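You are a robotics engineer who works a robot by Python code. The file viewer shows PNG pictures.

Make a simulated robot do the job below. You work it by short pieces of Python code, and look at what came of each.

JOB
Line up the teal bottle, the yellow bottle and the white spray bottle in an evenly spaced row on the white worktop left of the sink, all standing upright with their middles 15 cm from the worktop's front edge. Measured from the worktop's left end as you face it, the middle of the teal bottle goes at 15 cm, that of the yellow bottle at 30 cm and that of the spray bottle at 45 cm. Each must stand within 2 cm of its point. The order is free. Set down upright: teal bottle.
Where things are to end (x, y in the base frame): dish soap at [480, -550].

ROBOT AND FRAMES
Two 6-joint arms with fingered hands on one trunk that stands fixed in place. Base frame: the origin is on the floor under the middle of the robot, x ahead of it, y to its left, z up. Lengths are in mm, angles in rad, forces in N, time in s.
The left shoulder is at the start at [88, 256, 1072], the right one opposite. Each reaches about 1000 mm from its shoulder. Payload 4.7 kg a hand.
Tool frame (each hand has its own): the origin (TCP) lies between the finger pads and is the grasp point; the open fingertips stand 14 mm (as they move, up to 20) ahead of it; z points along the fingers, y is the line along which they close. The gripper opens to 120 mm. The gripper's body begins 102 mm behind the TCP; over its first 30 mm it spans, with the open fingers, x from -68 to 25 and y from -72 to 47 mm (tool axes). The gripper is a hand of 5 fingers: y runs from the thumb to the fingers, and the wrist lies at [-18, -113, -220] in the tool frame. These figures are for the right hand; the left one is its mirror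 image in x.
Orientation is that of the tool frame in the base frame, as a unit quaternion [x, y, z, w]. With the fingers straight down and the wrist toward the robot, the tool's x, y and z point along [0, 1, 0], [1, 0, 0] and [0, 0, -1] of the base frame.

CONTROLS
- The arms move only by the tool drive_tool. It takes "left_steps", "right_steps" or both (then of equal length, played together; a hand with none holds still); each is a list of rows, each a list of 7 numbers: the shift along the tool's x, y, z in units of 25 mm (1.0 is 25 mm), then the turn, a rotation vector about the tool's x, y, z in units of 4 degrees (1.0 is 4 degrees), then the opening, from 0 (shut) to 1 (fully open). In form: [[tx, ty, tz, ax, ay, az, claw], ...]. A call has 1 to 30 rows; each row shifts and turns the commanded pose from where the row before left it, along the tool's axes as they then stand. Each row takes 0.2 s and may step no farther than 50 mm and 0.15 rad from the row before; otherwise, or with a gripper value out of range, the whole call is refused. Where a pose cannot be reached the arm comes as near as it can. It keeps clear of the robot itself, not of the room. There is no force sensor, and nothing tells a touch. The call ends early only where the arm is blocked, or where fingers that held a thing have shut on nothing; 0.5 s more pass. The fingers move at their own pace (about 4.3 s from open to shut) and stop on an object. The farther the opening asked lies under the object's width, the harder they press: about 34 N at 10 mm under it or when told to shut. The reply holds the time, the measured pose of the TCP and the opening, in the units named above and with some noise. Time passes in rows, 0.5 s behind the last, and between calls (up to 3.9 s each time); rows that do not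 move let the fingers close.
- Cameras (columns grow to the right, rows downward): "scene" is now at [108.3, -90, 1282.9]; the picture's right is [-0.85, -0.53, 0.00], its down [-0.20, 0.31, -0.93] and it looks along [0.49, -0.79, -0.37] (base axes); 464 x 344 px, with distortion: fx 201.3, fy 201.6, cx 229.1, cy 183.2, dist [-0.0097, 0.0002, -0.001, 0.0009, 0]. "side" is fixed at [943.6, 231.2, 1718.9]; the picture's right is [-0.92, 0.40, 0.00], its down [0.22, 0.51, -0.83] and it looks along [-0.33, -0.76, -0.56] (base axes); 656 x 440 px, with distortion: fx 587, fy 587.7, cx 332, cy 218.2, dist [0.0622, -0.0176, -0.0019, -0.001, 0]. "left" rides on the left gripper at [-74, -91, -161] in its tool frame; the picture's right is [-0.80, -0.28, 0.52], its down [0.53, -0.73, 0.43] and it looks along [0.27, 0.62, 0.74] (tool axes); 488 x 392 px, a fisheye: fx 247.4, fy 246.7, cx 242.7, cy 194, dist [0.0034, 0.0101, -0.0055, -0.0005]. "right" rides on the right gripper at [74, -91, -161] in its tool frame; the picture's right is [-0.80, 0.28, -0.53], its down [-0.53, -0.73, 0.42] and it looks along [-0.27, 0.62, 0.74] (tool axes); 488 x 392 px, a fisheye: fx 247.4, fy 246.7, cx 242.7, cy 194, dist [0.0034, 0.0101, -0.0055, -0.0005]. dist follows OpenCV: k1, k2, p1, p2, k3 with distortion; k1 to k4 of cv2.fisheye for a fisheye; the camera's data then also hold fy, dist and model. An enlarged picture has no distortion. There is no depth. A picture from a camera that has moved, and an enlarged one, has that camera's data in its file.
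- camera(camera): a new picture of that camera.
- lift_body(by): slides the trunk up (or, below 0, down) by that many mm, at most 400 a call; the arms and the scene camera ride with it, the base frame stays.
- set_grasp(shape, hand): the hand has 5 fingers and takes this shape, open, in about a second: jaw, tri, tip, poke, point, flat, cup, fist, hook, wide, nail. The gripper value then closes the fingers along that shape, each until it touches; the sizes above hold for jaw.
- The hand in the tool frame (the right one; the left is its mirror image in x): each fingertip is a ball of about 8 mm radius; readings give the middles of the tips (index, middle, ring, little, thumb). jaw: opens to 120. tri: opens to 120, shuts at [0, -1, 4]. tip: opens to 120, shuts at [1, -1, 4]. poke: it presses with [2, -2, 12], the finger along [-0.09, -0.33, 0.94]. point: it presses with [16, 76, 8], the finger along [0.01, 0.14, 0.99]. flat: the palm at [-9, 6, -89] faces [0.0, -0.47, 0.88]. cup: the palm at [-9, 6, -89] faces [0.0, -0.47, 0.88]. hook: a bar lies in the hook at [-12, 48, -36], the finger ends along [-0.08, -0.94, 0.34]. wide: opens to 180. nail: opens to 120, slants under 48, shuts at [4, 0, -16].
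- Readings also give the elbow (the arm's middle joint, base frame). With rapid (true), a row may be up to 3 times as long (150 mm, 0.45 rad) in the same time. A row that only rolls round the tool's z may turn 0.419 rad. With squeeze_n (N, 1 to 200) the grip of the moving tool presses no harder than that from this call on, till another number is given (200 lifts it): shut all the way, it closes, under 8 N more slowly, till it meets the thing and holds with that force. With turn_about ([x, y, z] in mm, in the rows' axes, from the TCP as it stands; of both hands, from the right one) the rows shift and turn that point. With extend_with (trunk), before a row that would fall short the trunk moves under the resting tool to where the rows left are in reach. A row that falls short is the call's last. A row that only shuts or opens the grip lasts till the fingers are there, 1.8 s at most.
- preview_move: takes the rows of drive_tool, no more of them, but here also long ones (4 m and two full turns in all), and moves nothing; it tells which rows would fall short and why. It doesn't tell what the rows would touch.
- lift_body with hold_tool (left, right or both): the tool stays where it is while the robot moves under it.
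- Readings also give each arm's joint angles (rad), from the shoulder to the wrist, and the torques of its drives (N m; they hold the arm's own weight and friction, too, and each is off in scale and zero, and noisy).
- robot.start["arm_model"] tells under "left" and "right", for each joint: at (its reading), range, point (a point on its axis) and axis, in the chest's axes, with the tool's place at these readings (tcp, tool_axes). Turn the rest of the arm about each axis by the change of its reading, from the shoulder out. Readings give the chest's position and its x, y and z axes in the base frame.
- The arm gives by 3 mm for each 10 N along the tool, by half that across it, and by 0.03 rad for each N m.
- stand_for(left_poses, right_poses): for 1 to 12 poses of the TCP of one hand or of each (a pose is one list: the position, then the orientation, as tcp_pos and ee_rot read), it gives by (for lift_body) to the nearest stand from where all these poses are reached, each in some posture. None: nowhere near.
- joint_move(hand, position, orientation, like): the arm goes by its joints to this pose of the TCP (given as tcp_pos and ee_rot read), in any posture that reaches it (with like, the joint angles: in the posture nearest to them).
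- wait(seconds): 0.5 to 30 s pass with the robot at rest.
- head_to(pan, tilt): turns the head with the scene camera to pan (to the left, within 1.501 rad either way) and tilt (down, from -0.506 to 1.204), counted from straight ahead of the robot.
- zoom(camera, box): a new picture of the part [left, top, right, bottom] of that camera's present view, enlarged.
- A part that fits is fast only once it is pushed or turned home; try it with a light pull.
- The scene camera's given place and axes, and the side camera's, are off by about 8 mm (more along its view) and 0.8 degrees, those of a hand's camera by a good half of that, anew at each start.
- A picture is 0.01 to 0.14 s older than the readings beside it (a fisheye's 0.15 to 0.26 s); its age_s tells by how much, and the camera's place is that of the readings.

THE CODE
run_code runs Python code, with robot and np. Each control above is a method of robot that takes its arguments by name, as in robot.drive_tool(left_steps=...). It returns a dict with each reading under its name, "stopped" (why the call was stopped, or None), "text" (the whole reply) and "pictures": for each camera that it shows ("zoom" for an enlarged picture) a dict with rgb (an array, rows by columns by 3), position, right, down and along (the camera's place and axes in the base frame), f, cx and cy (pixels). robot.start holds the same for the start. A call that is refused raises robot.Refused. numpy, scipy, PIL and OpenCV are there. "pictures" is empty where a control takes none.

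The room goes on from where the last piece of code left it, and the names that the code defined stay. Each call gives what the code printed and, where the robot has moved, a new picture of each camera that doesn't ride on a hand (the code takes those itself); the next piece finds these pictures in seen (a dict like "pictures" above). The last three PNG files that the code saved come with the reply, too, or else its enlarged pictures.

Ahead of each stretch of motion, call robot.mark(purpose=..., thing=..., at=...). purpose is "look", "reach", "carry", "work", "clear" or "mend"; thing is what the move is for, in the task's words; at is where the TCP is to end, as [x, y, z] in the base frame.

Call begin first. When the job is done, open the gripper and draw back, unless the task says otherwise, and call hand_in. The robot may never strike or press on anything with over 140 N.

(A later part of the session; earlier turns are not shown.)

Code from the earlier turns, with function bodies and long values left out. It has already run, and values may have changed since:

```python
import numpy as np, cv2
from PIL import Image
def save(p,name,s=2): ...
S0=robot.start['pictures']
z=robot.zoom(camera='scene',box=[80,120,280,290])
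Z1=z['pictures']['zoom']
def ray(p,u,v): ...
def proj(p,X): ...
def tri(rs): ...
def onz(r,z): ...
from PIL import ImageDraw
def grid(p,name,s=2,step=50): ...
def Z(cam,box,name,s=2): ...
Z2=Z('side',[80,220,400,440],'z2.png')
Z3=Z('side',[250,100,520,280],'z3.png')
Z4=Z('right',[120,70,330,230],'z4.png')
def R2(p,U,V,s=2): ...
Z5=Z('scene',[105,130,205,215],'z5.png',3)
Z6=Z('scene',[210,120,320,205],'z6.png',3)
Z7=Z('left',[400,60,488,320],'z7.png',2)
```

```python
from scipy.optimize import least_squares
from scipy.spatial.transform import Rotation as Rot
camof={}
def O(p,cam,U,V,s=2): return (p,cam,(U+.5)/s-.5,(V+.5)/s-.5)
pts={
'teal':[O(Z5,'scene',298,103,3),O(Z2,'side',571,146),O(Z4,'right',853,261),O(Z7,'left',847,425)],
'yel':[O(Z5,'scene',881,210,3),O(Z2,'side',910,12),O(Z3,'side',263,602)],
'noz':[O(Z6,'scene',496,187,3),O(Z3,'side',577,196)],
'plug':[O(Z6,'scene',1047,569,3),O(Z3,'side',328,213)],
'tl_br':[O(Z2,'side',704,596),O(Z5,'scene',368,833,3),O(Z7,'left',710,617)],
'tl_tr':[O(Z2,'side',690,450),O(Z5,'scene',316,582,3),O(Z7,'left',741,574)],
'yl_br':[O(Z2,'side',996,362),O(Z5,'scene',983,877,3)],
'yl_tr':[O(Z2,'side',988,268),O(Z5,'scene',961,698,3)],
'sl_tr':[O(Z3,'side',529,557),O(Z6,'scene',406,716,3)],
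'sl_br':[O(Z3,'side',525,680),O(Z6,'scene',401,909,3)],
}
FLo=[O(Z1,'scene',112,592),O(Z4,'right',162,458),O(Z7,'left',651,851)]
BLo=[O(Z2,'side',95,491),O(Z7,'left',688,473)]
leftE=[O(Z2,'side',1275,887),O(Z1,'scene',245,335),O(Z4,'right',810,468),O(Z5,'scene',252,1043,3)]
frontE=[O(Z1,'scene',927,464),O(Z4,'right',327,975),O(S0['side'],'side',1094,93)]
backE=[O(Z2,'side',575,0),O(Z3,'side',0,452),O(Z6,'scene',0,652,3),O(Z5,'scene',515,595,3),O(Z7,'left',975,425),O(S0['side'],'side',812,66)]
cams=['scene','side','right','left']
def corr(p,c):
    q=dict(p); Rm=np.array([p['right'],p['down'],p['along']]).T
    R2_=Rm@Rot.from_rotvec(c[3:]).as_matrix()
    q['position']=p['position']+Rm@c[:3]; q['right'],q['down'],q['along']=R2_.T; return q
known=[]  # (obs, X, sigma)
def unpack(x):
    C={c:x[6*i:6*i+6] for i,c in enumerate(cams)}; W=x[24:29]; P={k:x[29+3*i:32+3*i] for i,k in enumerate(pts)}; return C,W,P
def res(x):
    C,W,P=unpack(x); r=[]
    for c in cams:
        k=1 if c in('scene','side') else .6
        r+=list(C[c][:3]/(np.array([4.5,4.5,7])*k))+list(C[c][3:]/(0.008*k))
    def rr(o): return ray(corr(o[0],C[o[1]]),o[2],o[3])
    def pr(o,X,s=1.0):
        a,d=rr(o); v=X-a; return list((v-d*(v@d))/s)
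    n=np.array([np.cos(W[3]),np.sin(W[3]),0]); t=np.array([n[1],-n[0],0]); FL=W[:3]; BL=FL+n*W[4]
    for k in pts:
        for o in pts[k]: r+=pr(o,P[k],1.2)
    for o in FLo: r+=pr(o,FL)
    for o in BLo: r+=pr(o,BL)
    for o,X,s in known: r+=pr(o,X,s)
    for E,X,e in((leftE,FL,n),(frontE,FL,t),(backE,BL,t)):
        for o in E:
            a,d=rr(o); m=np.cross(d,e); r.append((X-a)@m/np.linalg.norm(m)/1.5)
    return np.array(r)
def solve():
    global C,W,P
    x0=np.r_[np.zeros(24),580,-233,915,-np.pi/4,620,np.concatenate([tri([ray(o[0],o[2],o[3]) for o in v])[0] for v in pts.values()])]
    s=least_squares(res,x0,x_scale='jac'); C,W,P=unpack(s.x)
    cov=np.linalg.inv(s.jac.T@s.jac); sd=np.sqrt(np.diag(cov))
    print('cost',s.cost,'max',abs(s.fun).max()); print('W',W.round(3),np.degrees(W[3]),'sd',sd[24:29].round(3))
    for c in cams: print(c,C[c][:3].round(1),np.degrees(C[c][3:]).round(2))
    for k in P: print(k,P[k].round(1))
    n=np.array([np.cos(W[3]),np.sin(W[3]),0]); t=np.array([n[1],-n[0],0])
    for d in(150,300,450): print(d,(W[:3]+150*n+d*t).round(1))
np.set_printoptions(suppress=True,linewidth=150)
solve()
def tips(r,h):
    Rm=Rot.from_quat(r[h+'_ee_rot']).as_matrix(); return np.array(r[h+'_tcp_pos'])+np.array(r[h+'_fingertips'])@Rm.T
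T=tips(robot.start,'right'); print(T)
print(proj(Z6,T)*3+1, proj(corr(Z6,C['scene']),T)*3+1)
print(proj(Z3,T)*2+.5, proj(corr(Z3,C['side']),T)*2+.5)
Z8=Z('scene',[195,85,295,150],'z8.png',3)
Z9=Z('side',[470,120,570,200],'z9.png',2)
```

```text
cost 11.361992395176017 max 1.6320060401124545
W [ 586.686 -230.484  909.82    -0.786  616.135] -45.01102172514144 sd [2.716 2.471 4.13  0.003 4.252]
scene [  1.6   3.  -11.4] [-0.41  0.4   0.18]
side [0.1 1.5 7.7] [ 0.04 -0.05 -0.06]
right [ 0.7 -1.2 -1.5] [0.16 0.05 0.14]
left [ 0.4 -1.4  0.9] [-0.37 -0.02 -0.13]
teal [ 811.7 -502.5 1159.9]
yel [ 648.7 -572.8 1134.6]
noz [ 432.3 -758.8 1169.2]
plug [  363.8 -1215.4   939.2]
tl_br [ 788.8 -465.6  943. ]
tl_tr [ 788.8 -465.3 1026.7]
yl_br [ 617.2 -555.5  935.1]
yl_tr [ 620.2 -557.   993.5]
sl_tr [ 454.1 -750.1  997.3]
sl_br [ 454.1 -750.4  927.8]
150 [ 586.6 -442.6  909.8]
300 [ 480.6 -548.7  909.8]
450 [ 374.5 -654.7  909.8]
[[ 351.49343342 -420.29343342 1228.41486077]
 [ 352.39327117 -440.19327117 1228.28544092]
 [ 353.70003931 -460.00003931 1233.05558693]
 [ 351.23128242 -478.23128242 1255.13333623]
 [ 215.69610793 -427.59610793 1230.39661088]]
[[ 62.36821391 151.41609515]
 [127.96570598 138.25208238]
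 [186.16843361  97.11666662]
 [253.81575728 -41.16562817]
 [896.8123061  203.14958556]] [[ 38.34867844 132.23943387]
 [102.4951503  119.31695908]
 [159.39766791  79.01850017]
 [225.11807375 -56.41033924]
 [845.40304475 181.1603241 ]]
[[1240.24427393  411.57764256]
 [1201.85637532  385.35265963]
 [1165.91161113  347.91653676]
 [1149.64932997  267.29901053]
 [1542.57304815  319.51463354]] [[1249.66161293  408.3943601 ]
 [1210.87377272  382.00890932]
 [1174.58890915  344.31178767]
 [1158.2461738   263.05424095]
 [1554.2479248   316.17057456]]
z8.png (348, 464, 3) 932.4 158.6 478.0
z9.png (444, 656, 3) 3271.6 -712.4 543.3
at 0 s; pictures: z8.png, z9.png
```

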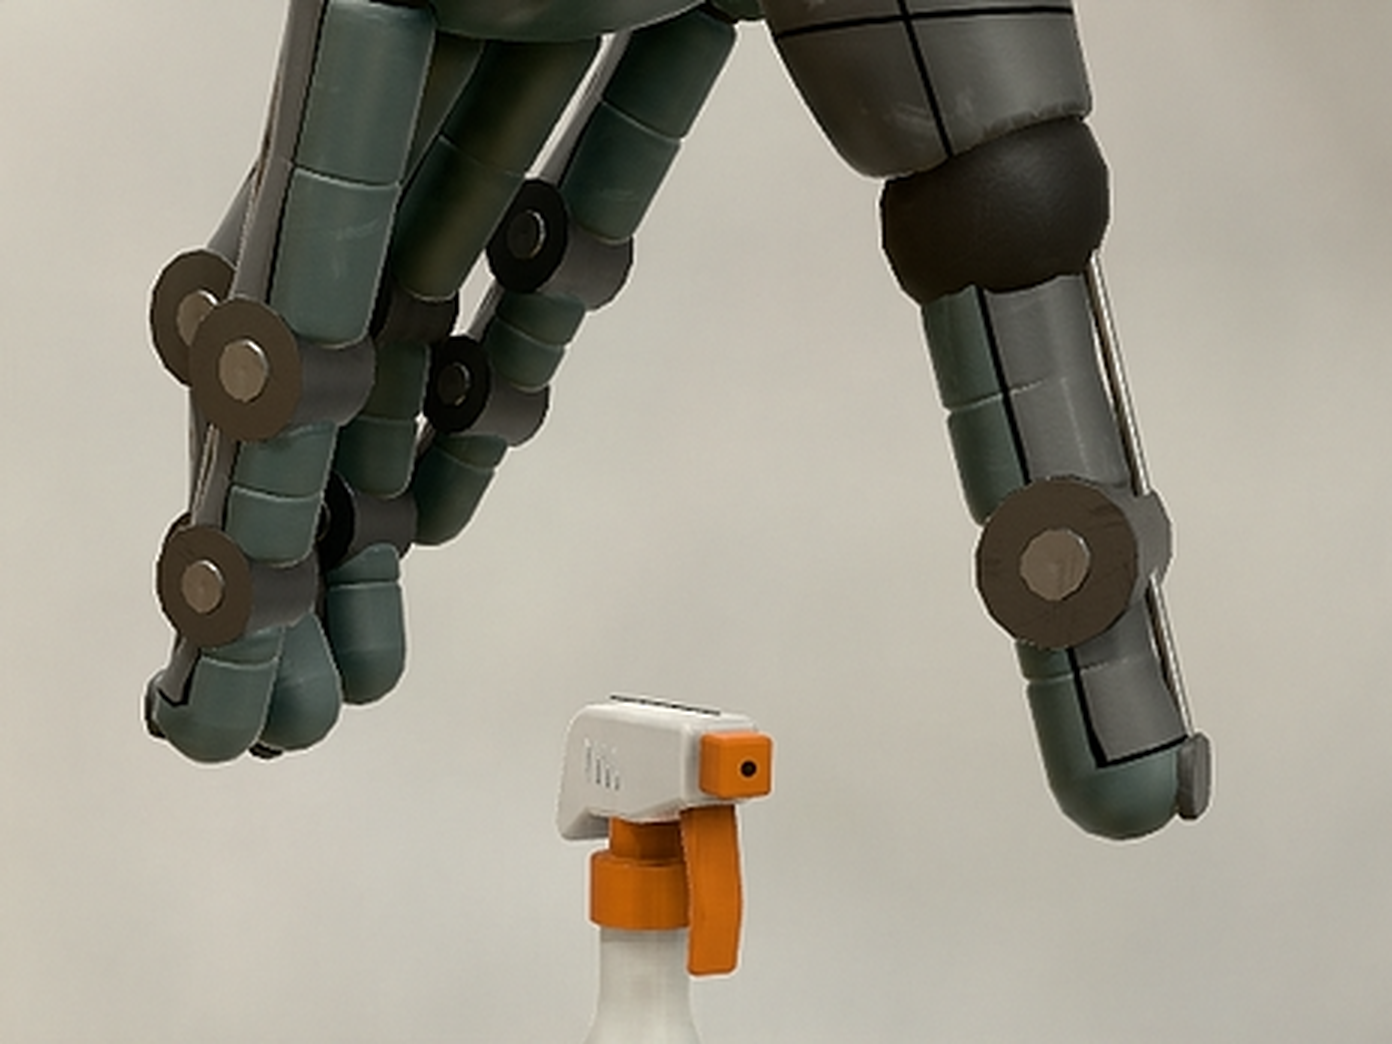

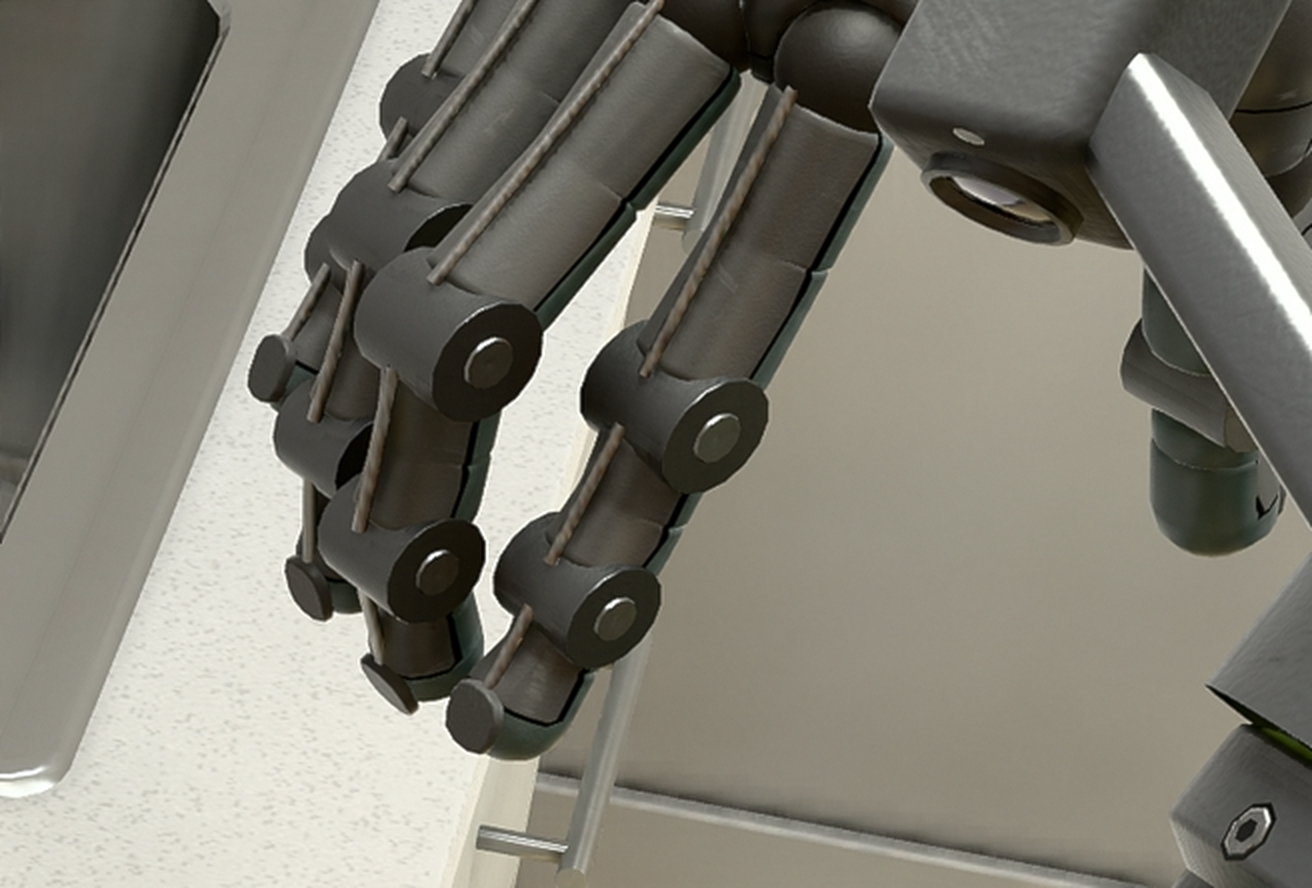

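```python
known[:]=[(O(Z8,'scene',215,712,3),T[0],1.5),(O(Z8,'scene',293,703,3),T[1],1.5),(O(Z8,'scene',367,665,3),T[2],1.5),(O(Z8,'scene',1113,772,3),T[4],1.5),(O(Z9,'side',520,708),T[0],1.5),(O(Z9,'side',1208,497),T[4],1.5)]
solve()
def CR(p,cam,U,V,s=2): return ray(corr(p,C[cam]),(U+.5)/s-.5,(V+.5)/s-.5)
# label left corners at the same heights as right corners -> headings
for nm,a,b in(('teal',CR(Z2,'side',500,446),'tl_tr'),('teal',CR(Z2,'side',526,592),'tl_br'),('yel',CR(Z2,'side',884,304),'yl_tr'),('yel',CR(Z2,'side',883,404),'yl_br'),('spray',CR(Z3,'side',336,535),'sl_tr'),('spray',CR(Z3,'side',338,657),'sl_br')):
    X=onz(a,P[b][2]); d=X-P[b]; print(nm,X,'mid',((X+P[b])/2).round(1),np.linalg.norm(d).round(1),np.degrees(np.arctan2(d[1],d[0])).round(1))
# spray collar
print(tri([CR(Z3,'side',442,261),CR(Z6,'scene',404,263,3)]))
Z10=Z('side',[170,240,290,390],'z10.png',2)
Z11=Z('side',[260,210,360,335],'z11.png',2)
Z12=Z('side',[295,120,395,250],'z12.png',2)
```

```text
cost 13.816938803928092 max 1.8832973027886868
W [ 586.118 -230.958  910.316   -0.785  617.443] -44.998351847070715 sd [2.274 1.829 2.487 0.003 3.58 ]
scene [  3.8   1.8 -13.2] [-0.42  0.37  0.16]
side [-0.4  0.   6.1] [ 0.05 -0.04 -0.09]
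right [ 1.1 -0.8 -2.7] [0.14 0.09 0.14]
left [-0.1 -1.7 -0.4] [-0.37 -0.01 -0.16]
teal [ 811.7 -503.4 1160.9]
yel [ 648.4 -574.2 1135.7]
noz [ 431.4 -761.  1170.3]
plug [  362.7 -1218.4   939.7]
tl_br [ 788.7 -466.5  943.6]
tl_tr [ 788.7 -466.2 1027.5]
yl_br [ 616.7 -556.9  935.6]
yl_tr [ 619.8 -558.4  994.1]
sl_tr [ 453.2 -752.2  997.9]
sl_br [ 453.2 -752.4  928.2]
150 [ 586.1 -443.1  910.3]
300 [ 480.1 -549.2  910.3]
450 [ 374.  -655.2  910.3]
teal [ 857.8 -498.5 1027.5] mid [ 823.3 -482.3 1027.5] 76.3 -25.1
teal [ 857.4 -497.1  943.6] mid [ 823.1 -481.8  943.6] 75.2 -24.0
yel [ 672.8 -554.   994.1] mid [ 646.3 -556.2  994.1] 53.2 4.7
yel [ 676.2 -551.7  935.6] mid [ 646.5 -554.3  935.6] 59.7 5.0
spray [ 527.5 -803.2  997.9] mid [ 490.4 -777.7  997.9] 90.1 -34.5
spray [ 527.  -804.1  928.2] mid [ 490.1 -778.3  928.2] 90.1 -35.0
(array([ 479.9, -792.4, 1136.2]), [1.3, 1.3])
z10.png (444, 656, 3) 1746.2 629.6 -64.7
z11.png (444, 656, 3) 2088.8 406.0 29.1
z12.png (444, 656, 3) 2009.7 283.4 334.8
at 0 s; pictures: z10.png, z11.png, z12.png
```

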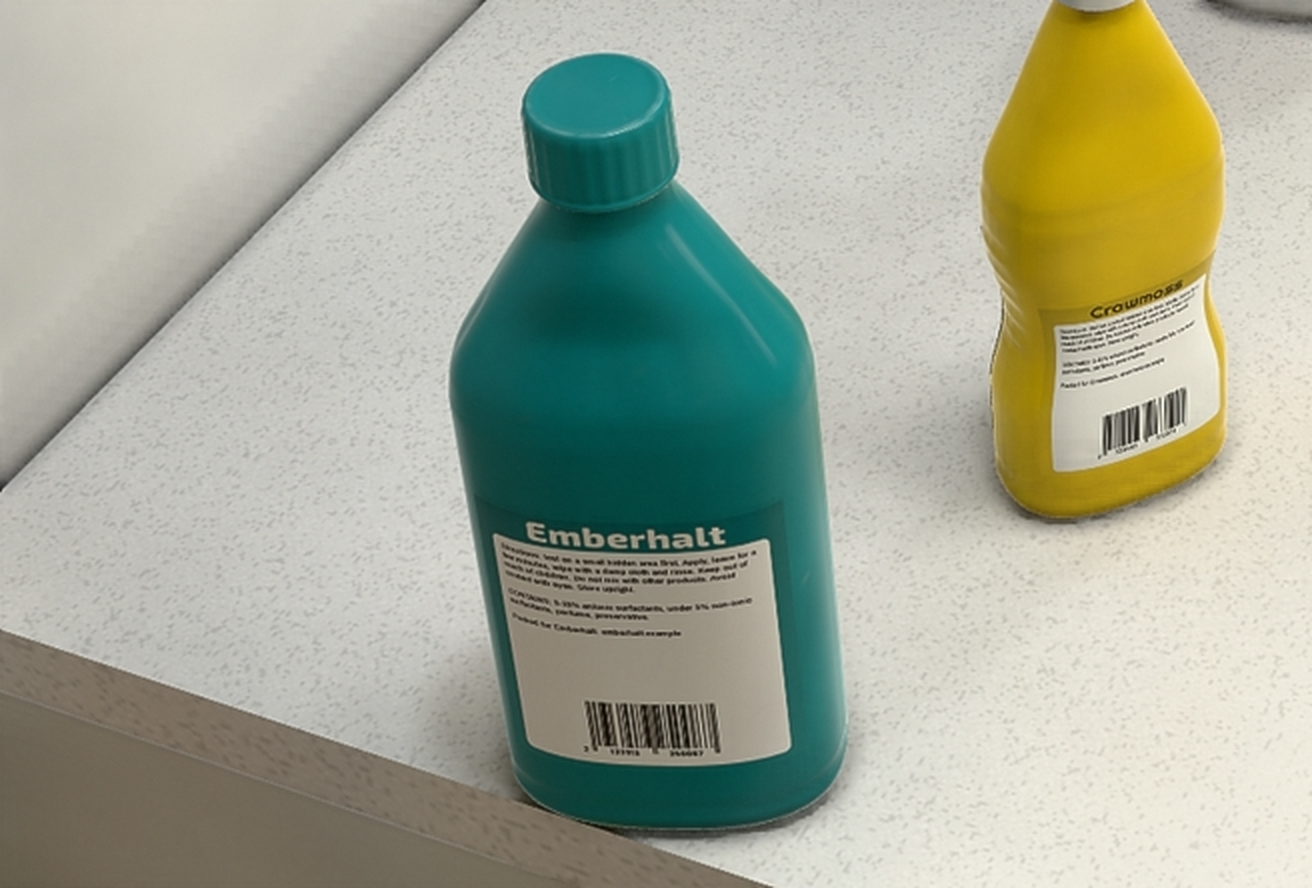

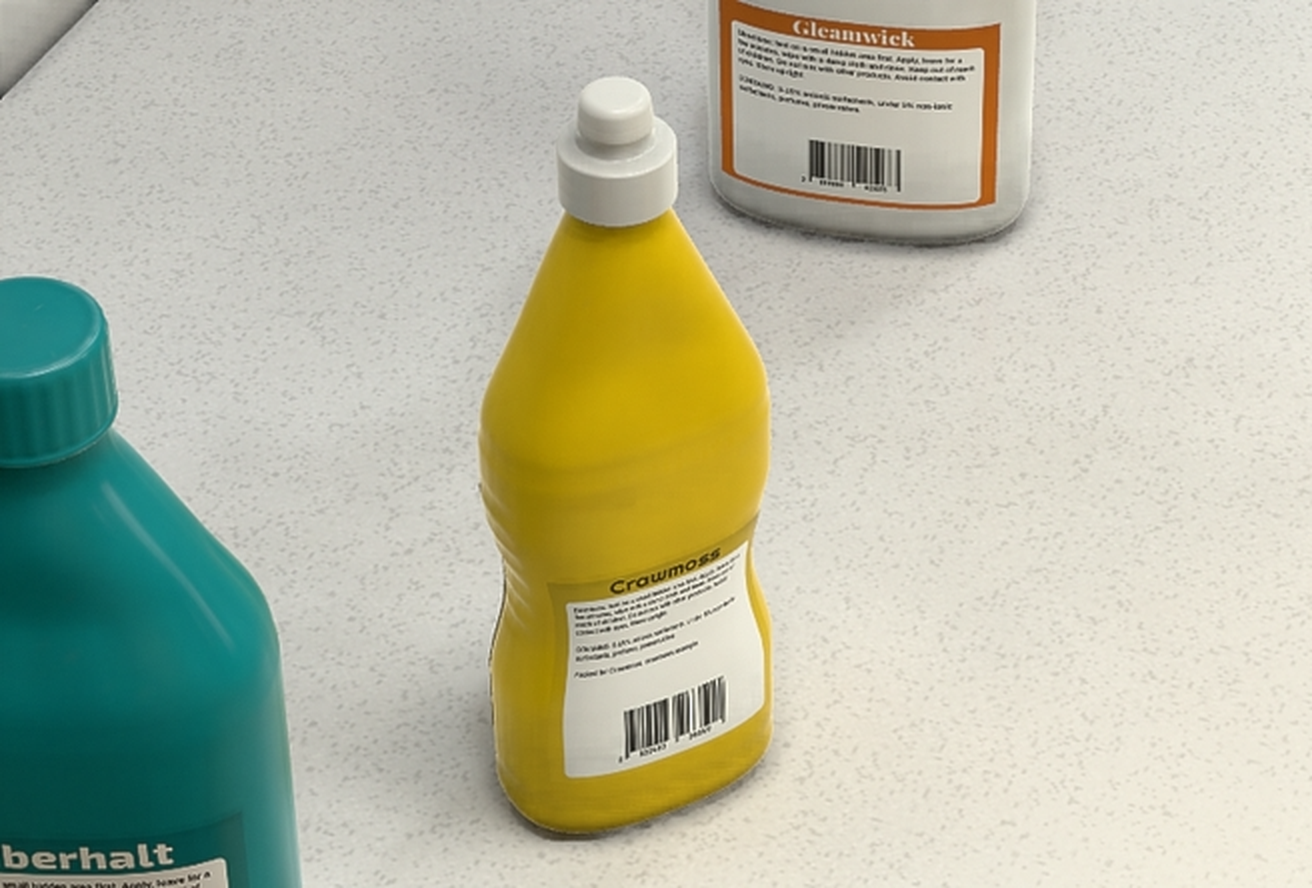

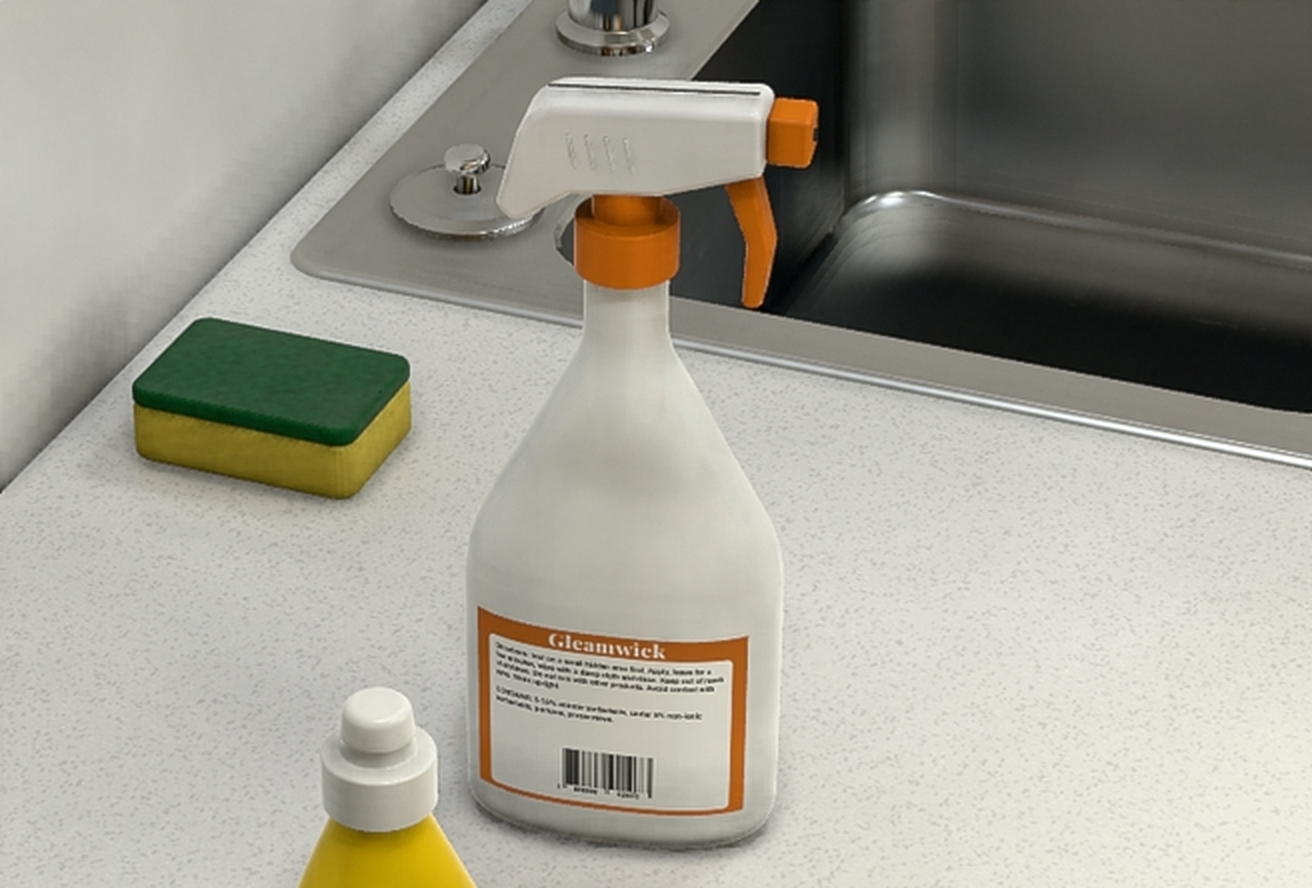

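```python
AM=robot.start['arm_model']['right']
q0=np.array(AM['at']); rng=np.array(AM['range']); AP=np.array(AM['point']); AA=np.array(AM['axis'])
CH0=np.array(robot.start['chest position']); CA=np.array(robot.start['chest axes']).T
def fk(q,lift=0):
    Rm=np.eye(3); t=np.zeros(3); J=[]
    for i in range(7):
        J.append(Rm@AP[i]+t)
        if i==2: continue
        Ri=Rot.from_rotvec(AA[i]/np.linalg.norm(AA[i])*(q[i]-q0[i])).as_matrix()
        t=Rm@(AP[i]-Ri@AP[i])+t; Rm=Rm@Ri
    ch=CH0+[0,0,lift]
    return CA@(Rm@np.array(AM['tcp'])+t)+ch, CA@Rm@np.array(AM['tool_axes']).T, np.array(J)@CA.T+ch
print(fk(q0))
idx=[0,1,3,4,5,6]
def ik(p,Rm,qi,lift=0):
    def f(x):
        q=np.zeros(7);q[idx]=x; a,b,_=fk(q,lift)
        return np.r_[a-p,300*Rot.from_matrix(b@Rm.T).as_rotvec()]
    s=least_squares(f,np.clip(np.array(qi)[idx],rng[idx,0]+1e-4,rng[idx,1]-1e-4),bounds=(rng[idx,0],rng[idx,1]))
    q=np.zeros(7);q[idx]=s.x; return q,np.linalg.norm(s.fun)
def side(h,pitch):
    h=np.radians(h);p=np.radians(pitch)
    z=np.array([np.cos(h)*np.cos(p),np.sin(h)*np.cos(p),-np.sin(p)]); y=np.array([np.sin(h),-np.cos(h),0]); return np.array([np.cross(y,z),y,z]).T
rs=np.random.RandomState(0)
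def allik(p,Rm,lift,n=14):
    out=[]
    for k in range(n):
        q,e=ik(np.array(p,float),Rm,q0 if k==0 else rs.uniform(rng[:,0],rng[:,1]),lift)
        if e<1 and not any(abs(q-o).max()<.05 for o in out): out.append(q)
    return out
poses={'sp':([480,-793,1000],-35),'sP':([374,-655,1000],-35),'yp':([648,-574,1030],5),'yP':([480,-549,1030],-10),'tp':([812,-503,1040],-25),'tP':([586,-443,1040],-25)}
for lift in (0,150,300):
    print('lift',lift)
    for k,(p,h) in poses.items():
        for q in allik(p,side(h,20),lift):
            J=fk(q,lift)[2]; print(' ',k,q.round(2),'elbow',J[3].round(),'wrist',J[5].round())
```

```text
(array([ 279.66846, -423.7694 , 1236.15974]), array([[-0.0007111 ,  1.00001518,  0.00210148],
       [ 1.00000876,  0.00068776, -0.00129796],
       [-0.0012991 ,  0.00210072, -1.00002418]]), array([[  69.97852, -190.27564, 1038.44618],
       [  90.14444, -262.09736, 1050.61356],
       [  61.5396 , -376.6284 , 1100.2254 ],
       [   8.47552, -635.29592, 1243.96628],
       [  59.00994, -587.7786 , 1328.42986],
       [ 165.8347 , -441.44272, 1456.2622 ],
       [ 199.00338, -441.52428, 1412.36182]]))
lift 0
  yp [ 0.38  1.29  0.    2.19  0.34 -1.53  2.45] elbow [ 196. -666.  947.] wrist [ 426. -480. 1089.]
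  yp [ 0.38  1.29  0.    2.19 -2.8   1.53 -0.69] elbow [ 196. -667.  948.] wrist [ 426. -480. 1088.]
  yp [-0.54  2.54  0.    2.14  0.28 -0.97 -2.38] elbow [ 222. -523. 1341.] wrist [ 426. -480. 1088.]
  tp [ 0.96  0.43  0.    1.57 -0.73 -1.75  2.04] elbow [ 454. -380.  859.] wrist [ 667. -310. 1099.]
  tp [ 0.96  0.43  0.    1.57  2.42  1.75 -1.11] elbow [ 454. -380.  859.] wrist [ 667. -310. 1098.]
lift 150
  sp [-0.17  1.31  0.    2.05 -0.02 -1.68  2.99] elbow [  60. -679. 1079.] wrist [ 371. -578. 1058.]
  sp [-1.13  2.51  0.    1.99  0.5  -1.29 -1.96] elbow [ 295. -566. 1377.] wrist [ 370. -578. 1058.]
  yp [ 0.16  0.99  0.    2.15  0.01 -1.34  2.38] elbow [ 158. -620.  963.] wrist [ 426. -480. 1089.]
  tp [ 0.74  0.33  0.    1.53 -0.8  -1.58  2.23] elbow [ 398. -364.  919.] wrist [ 667. -310. 1099.]
  tp [ 0.74  0.33  0.    1.53  2.34  1.58 -0.91] elbow [ 398. -364.  919.] wrist [ 667. -310. 1098.]
  tP [ 0.43  0.12  0.    2.31 -1.05 -1.79  1.8 ] elbow [ 283. -301.  816.] wrist [ 441. -250. 1099.]
  tP [ 0.43  0.12  0.    2.32  2.09  1.79 -1.34] elbow [ 283. -300.  816.] wrist [ 441. -250. 1098.]
lift 300
  sp [-0.16  0.91  0.    1.82 -0.39 -1.45  2.88] elbow [  44. -603. 1076.] wrist [ 371. -578. 1058.]
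  sp [-0.16  0.91  0.    1.83  2.75  1.45 -0.26] elbow [  44. -603. 1076.] wrist [ 370. -578. 1058.]
  sP [-0.36  0.65  0.    2.27 -0.66 -1.65  2.73] elbow [ -50. -520. 1015.] wrist [ 265. -440. 1058.]
  sP [-0.36  0.65  0.    2.27  2.48  1.65 -0.41] elbow [ -50. -520. 1015.] wrist [ 264. -440. 1058.]
  yp [ 0.03  0.7   0.    1.95 -0.27 -1.02  2.35] elbow [ 113. -540. 1012.] wrist [ 426. -480. 1089.]
  yP [-0.25  0.55  0.    2.35 -0.56 -1.36  2.41] elbow [  -7. -487.  980.] wrist [ 290. -400. 1089.]
  yP [-0.25  0.55  0.    2.35  2.58  1.36 -0.73] elbow [  -7. -487.  980.] wrist [ 290. -400. 1088.]
  tp [ 0.6   0.25  0.    1.33 -0.92 -1.37  2.49] elbow [ 351. -341. 1017.] wrist [ 667. -310. 1099.]
  tp [ 0.6   0.25  0.    1.34  2.22  1.37 -0.65] elbow [ 351. -341. 1017.] wrist [ 667. -310. 1098.]
  tP [ 0.15 -0.    0.    2.1  -1.09 -1.44  2.16] elbow [ 166. -263.  921.] wrist [ 441. -250. 1099.]
  tP [ 0.15 -0.    0.    2.1   2.05  1.44 -0.98] elbow [ 166. -263.  921.] wrist [ 441. -250. 1098.]
at 0 s; pictures: none, as the robot has not moved
```

```python
from scipy.interpolate import PchipInterpolator, CubicSpline
ZT=910.3; FL=np.array([586.1,-231.0]); nn=np.array([1,-1])/2**.5; tt=np.array([-1,-1])/2**.5
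TG={'teal':FL+150*nn+150*tt,'yel':FL+150*nn+300*tt,'spray':FL+150*nn+450*tt}
B0={'teal':(np.array([812,-503.5]),-24.5),'yel':(np.array([648.3,-574.2]),5),'spray':(np.array([479.6,-793.2]),-34.7)}
prof={'teal':[(0,50,28),(165,50,28),(225,19,19),(228,21,21),(251,21,21)],
      'yel':[(0,40,23),(45,40,23),(85,35,21),(130,40,23),(145,38,22),(195,13,13),(210,15,15),(226,9,9)],
      'spray':[(0,53,28),(105,53,28),(185,14,14),(226,17,17),(270,12,12)]}
def cloud(k,c,h,dz=0):
    pr=np.array(prof[k],float); out=[]; a=np.linspace(0,2*np.pi,40,endpoint=False)
    for z in np.linspace(0,pr[-1,0],34):
        A=np.interp(z,pr[:,0],pr[:,1]);B=np.interp(z,pr[:,0],pr[:,2]); e=2/3. if A>B+3 else 1
        out.append(np.c_[A*np.sign(np.cos(a))*abs(np.cos(a))**e,B*np.sign(np.sin(a))*abs(np.sin(a))**e,np.full(40,z)])
    if k=='spray':
        out.append([[x,y,z] for x in np.linspace(-60,42,14) for y in(-12,12) for z in(235,253,271)]); out.append([[-48,y,z] for y in(-6,6) for z in np.linspace(198,240,6)])
    X=np.vstack(out)@Rot.from_euler('z',h,degrees=True).as_matrix().T
    return X+[c[0],c[1],ZT+dz]
def overlay(p,cam,X,name,s=2):
    im=Image.fromarray(p['rgb']); im=im.resize((im.width*s,im.height*s),Image.LANCZOS); d=ImageDraw.Draw(im)
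    for u,v in (proj(corr(p,C[cam]),X)+.5)*s-.5: d.ellipse([u-1,v-1,u+1,v+1],fill=(255,0,0))
    im.save(name)
allc=np.vstack([cloud(k,*B0[k]) for k in B0])
overlay(Z1,'scene',allc,'o1.png',3)
Z13=Z('side',[150,120,450,390],'z13.png'); overlay(Z13,'side',allc,'z13.png',2)
overlay(Z4,'right',cloud('teal',*B0['teal']),'o3.png',2)
print(robot.stand_for(right_poses=[list(map(float,p))+list(Rot.from_matrix(side(h,20)).as_quat()) for p,h in poses.values()])['text'])
```

```text
z13.png (444, 656, 3) 969.4 379.9 161.4
by: 300.0
at 0 s; pictures: scene, side, o1.png, z13.png, o3.png
```

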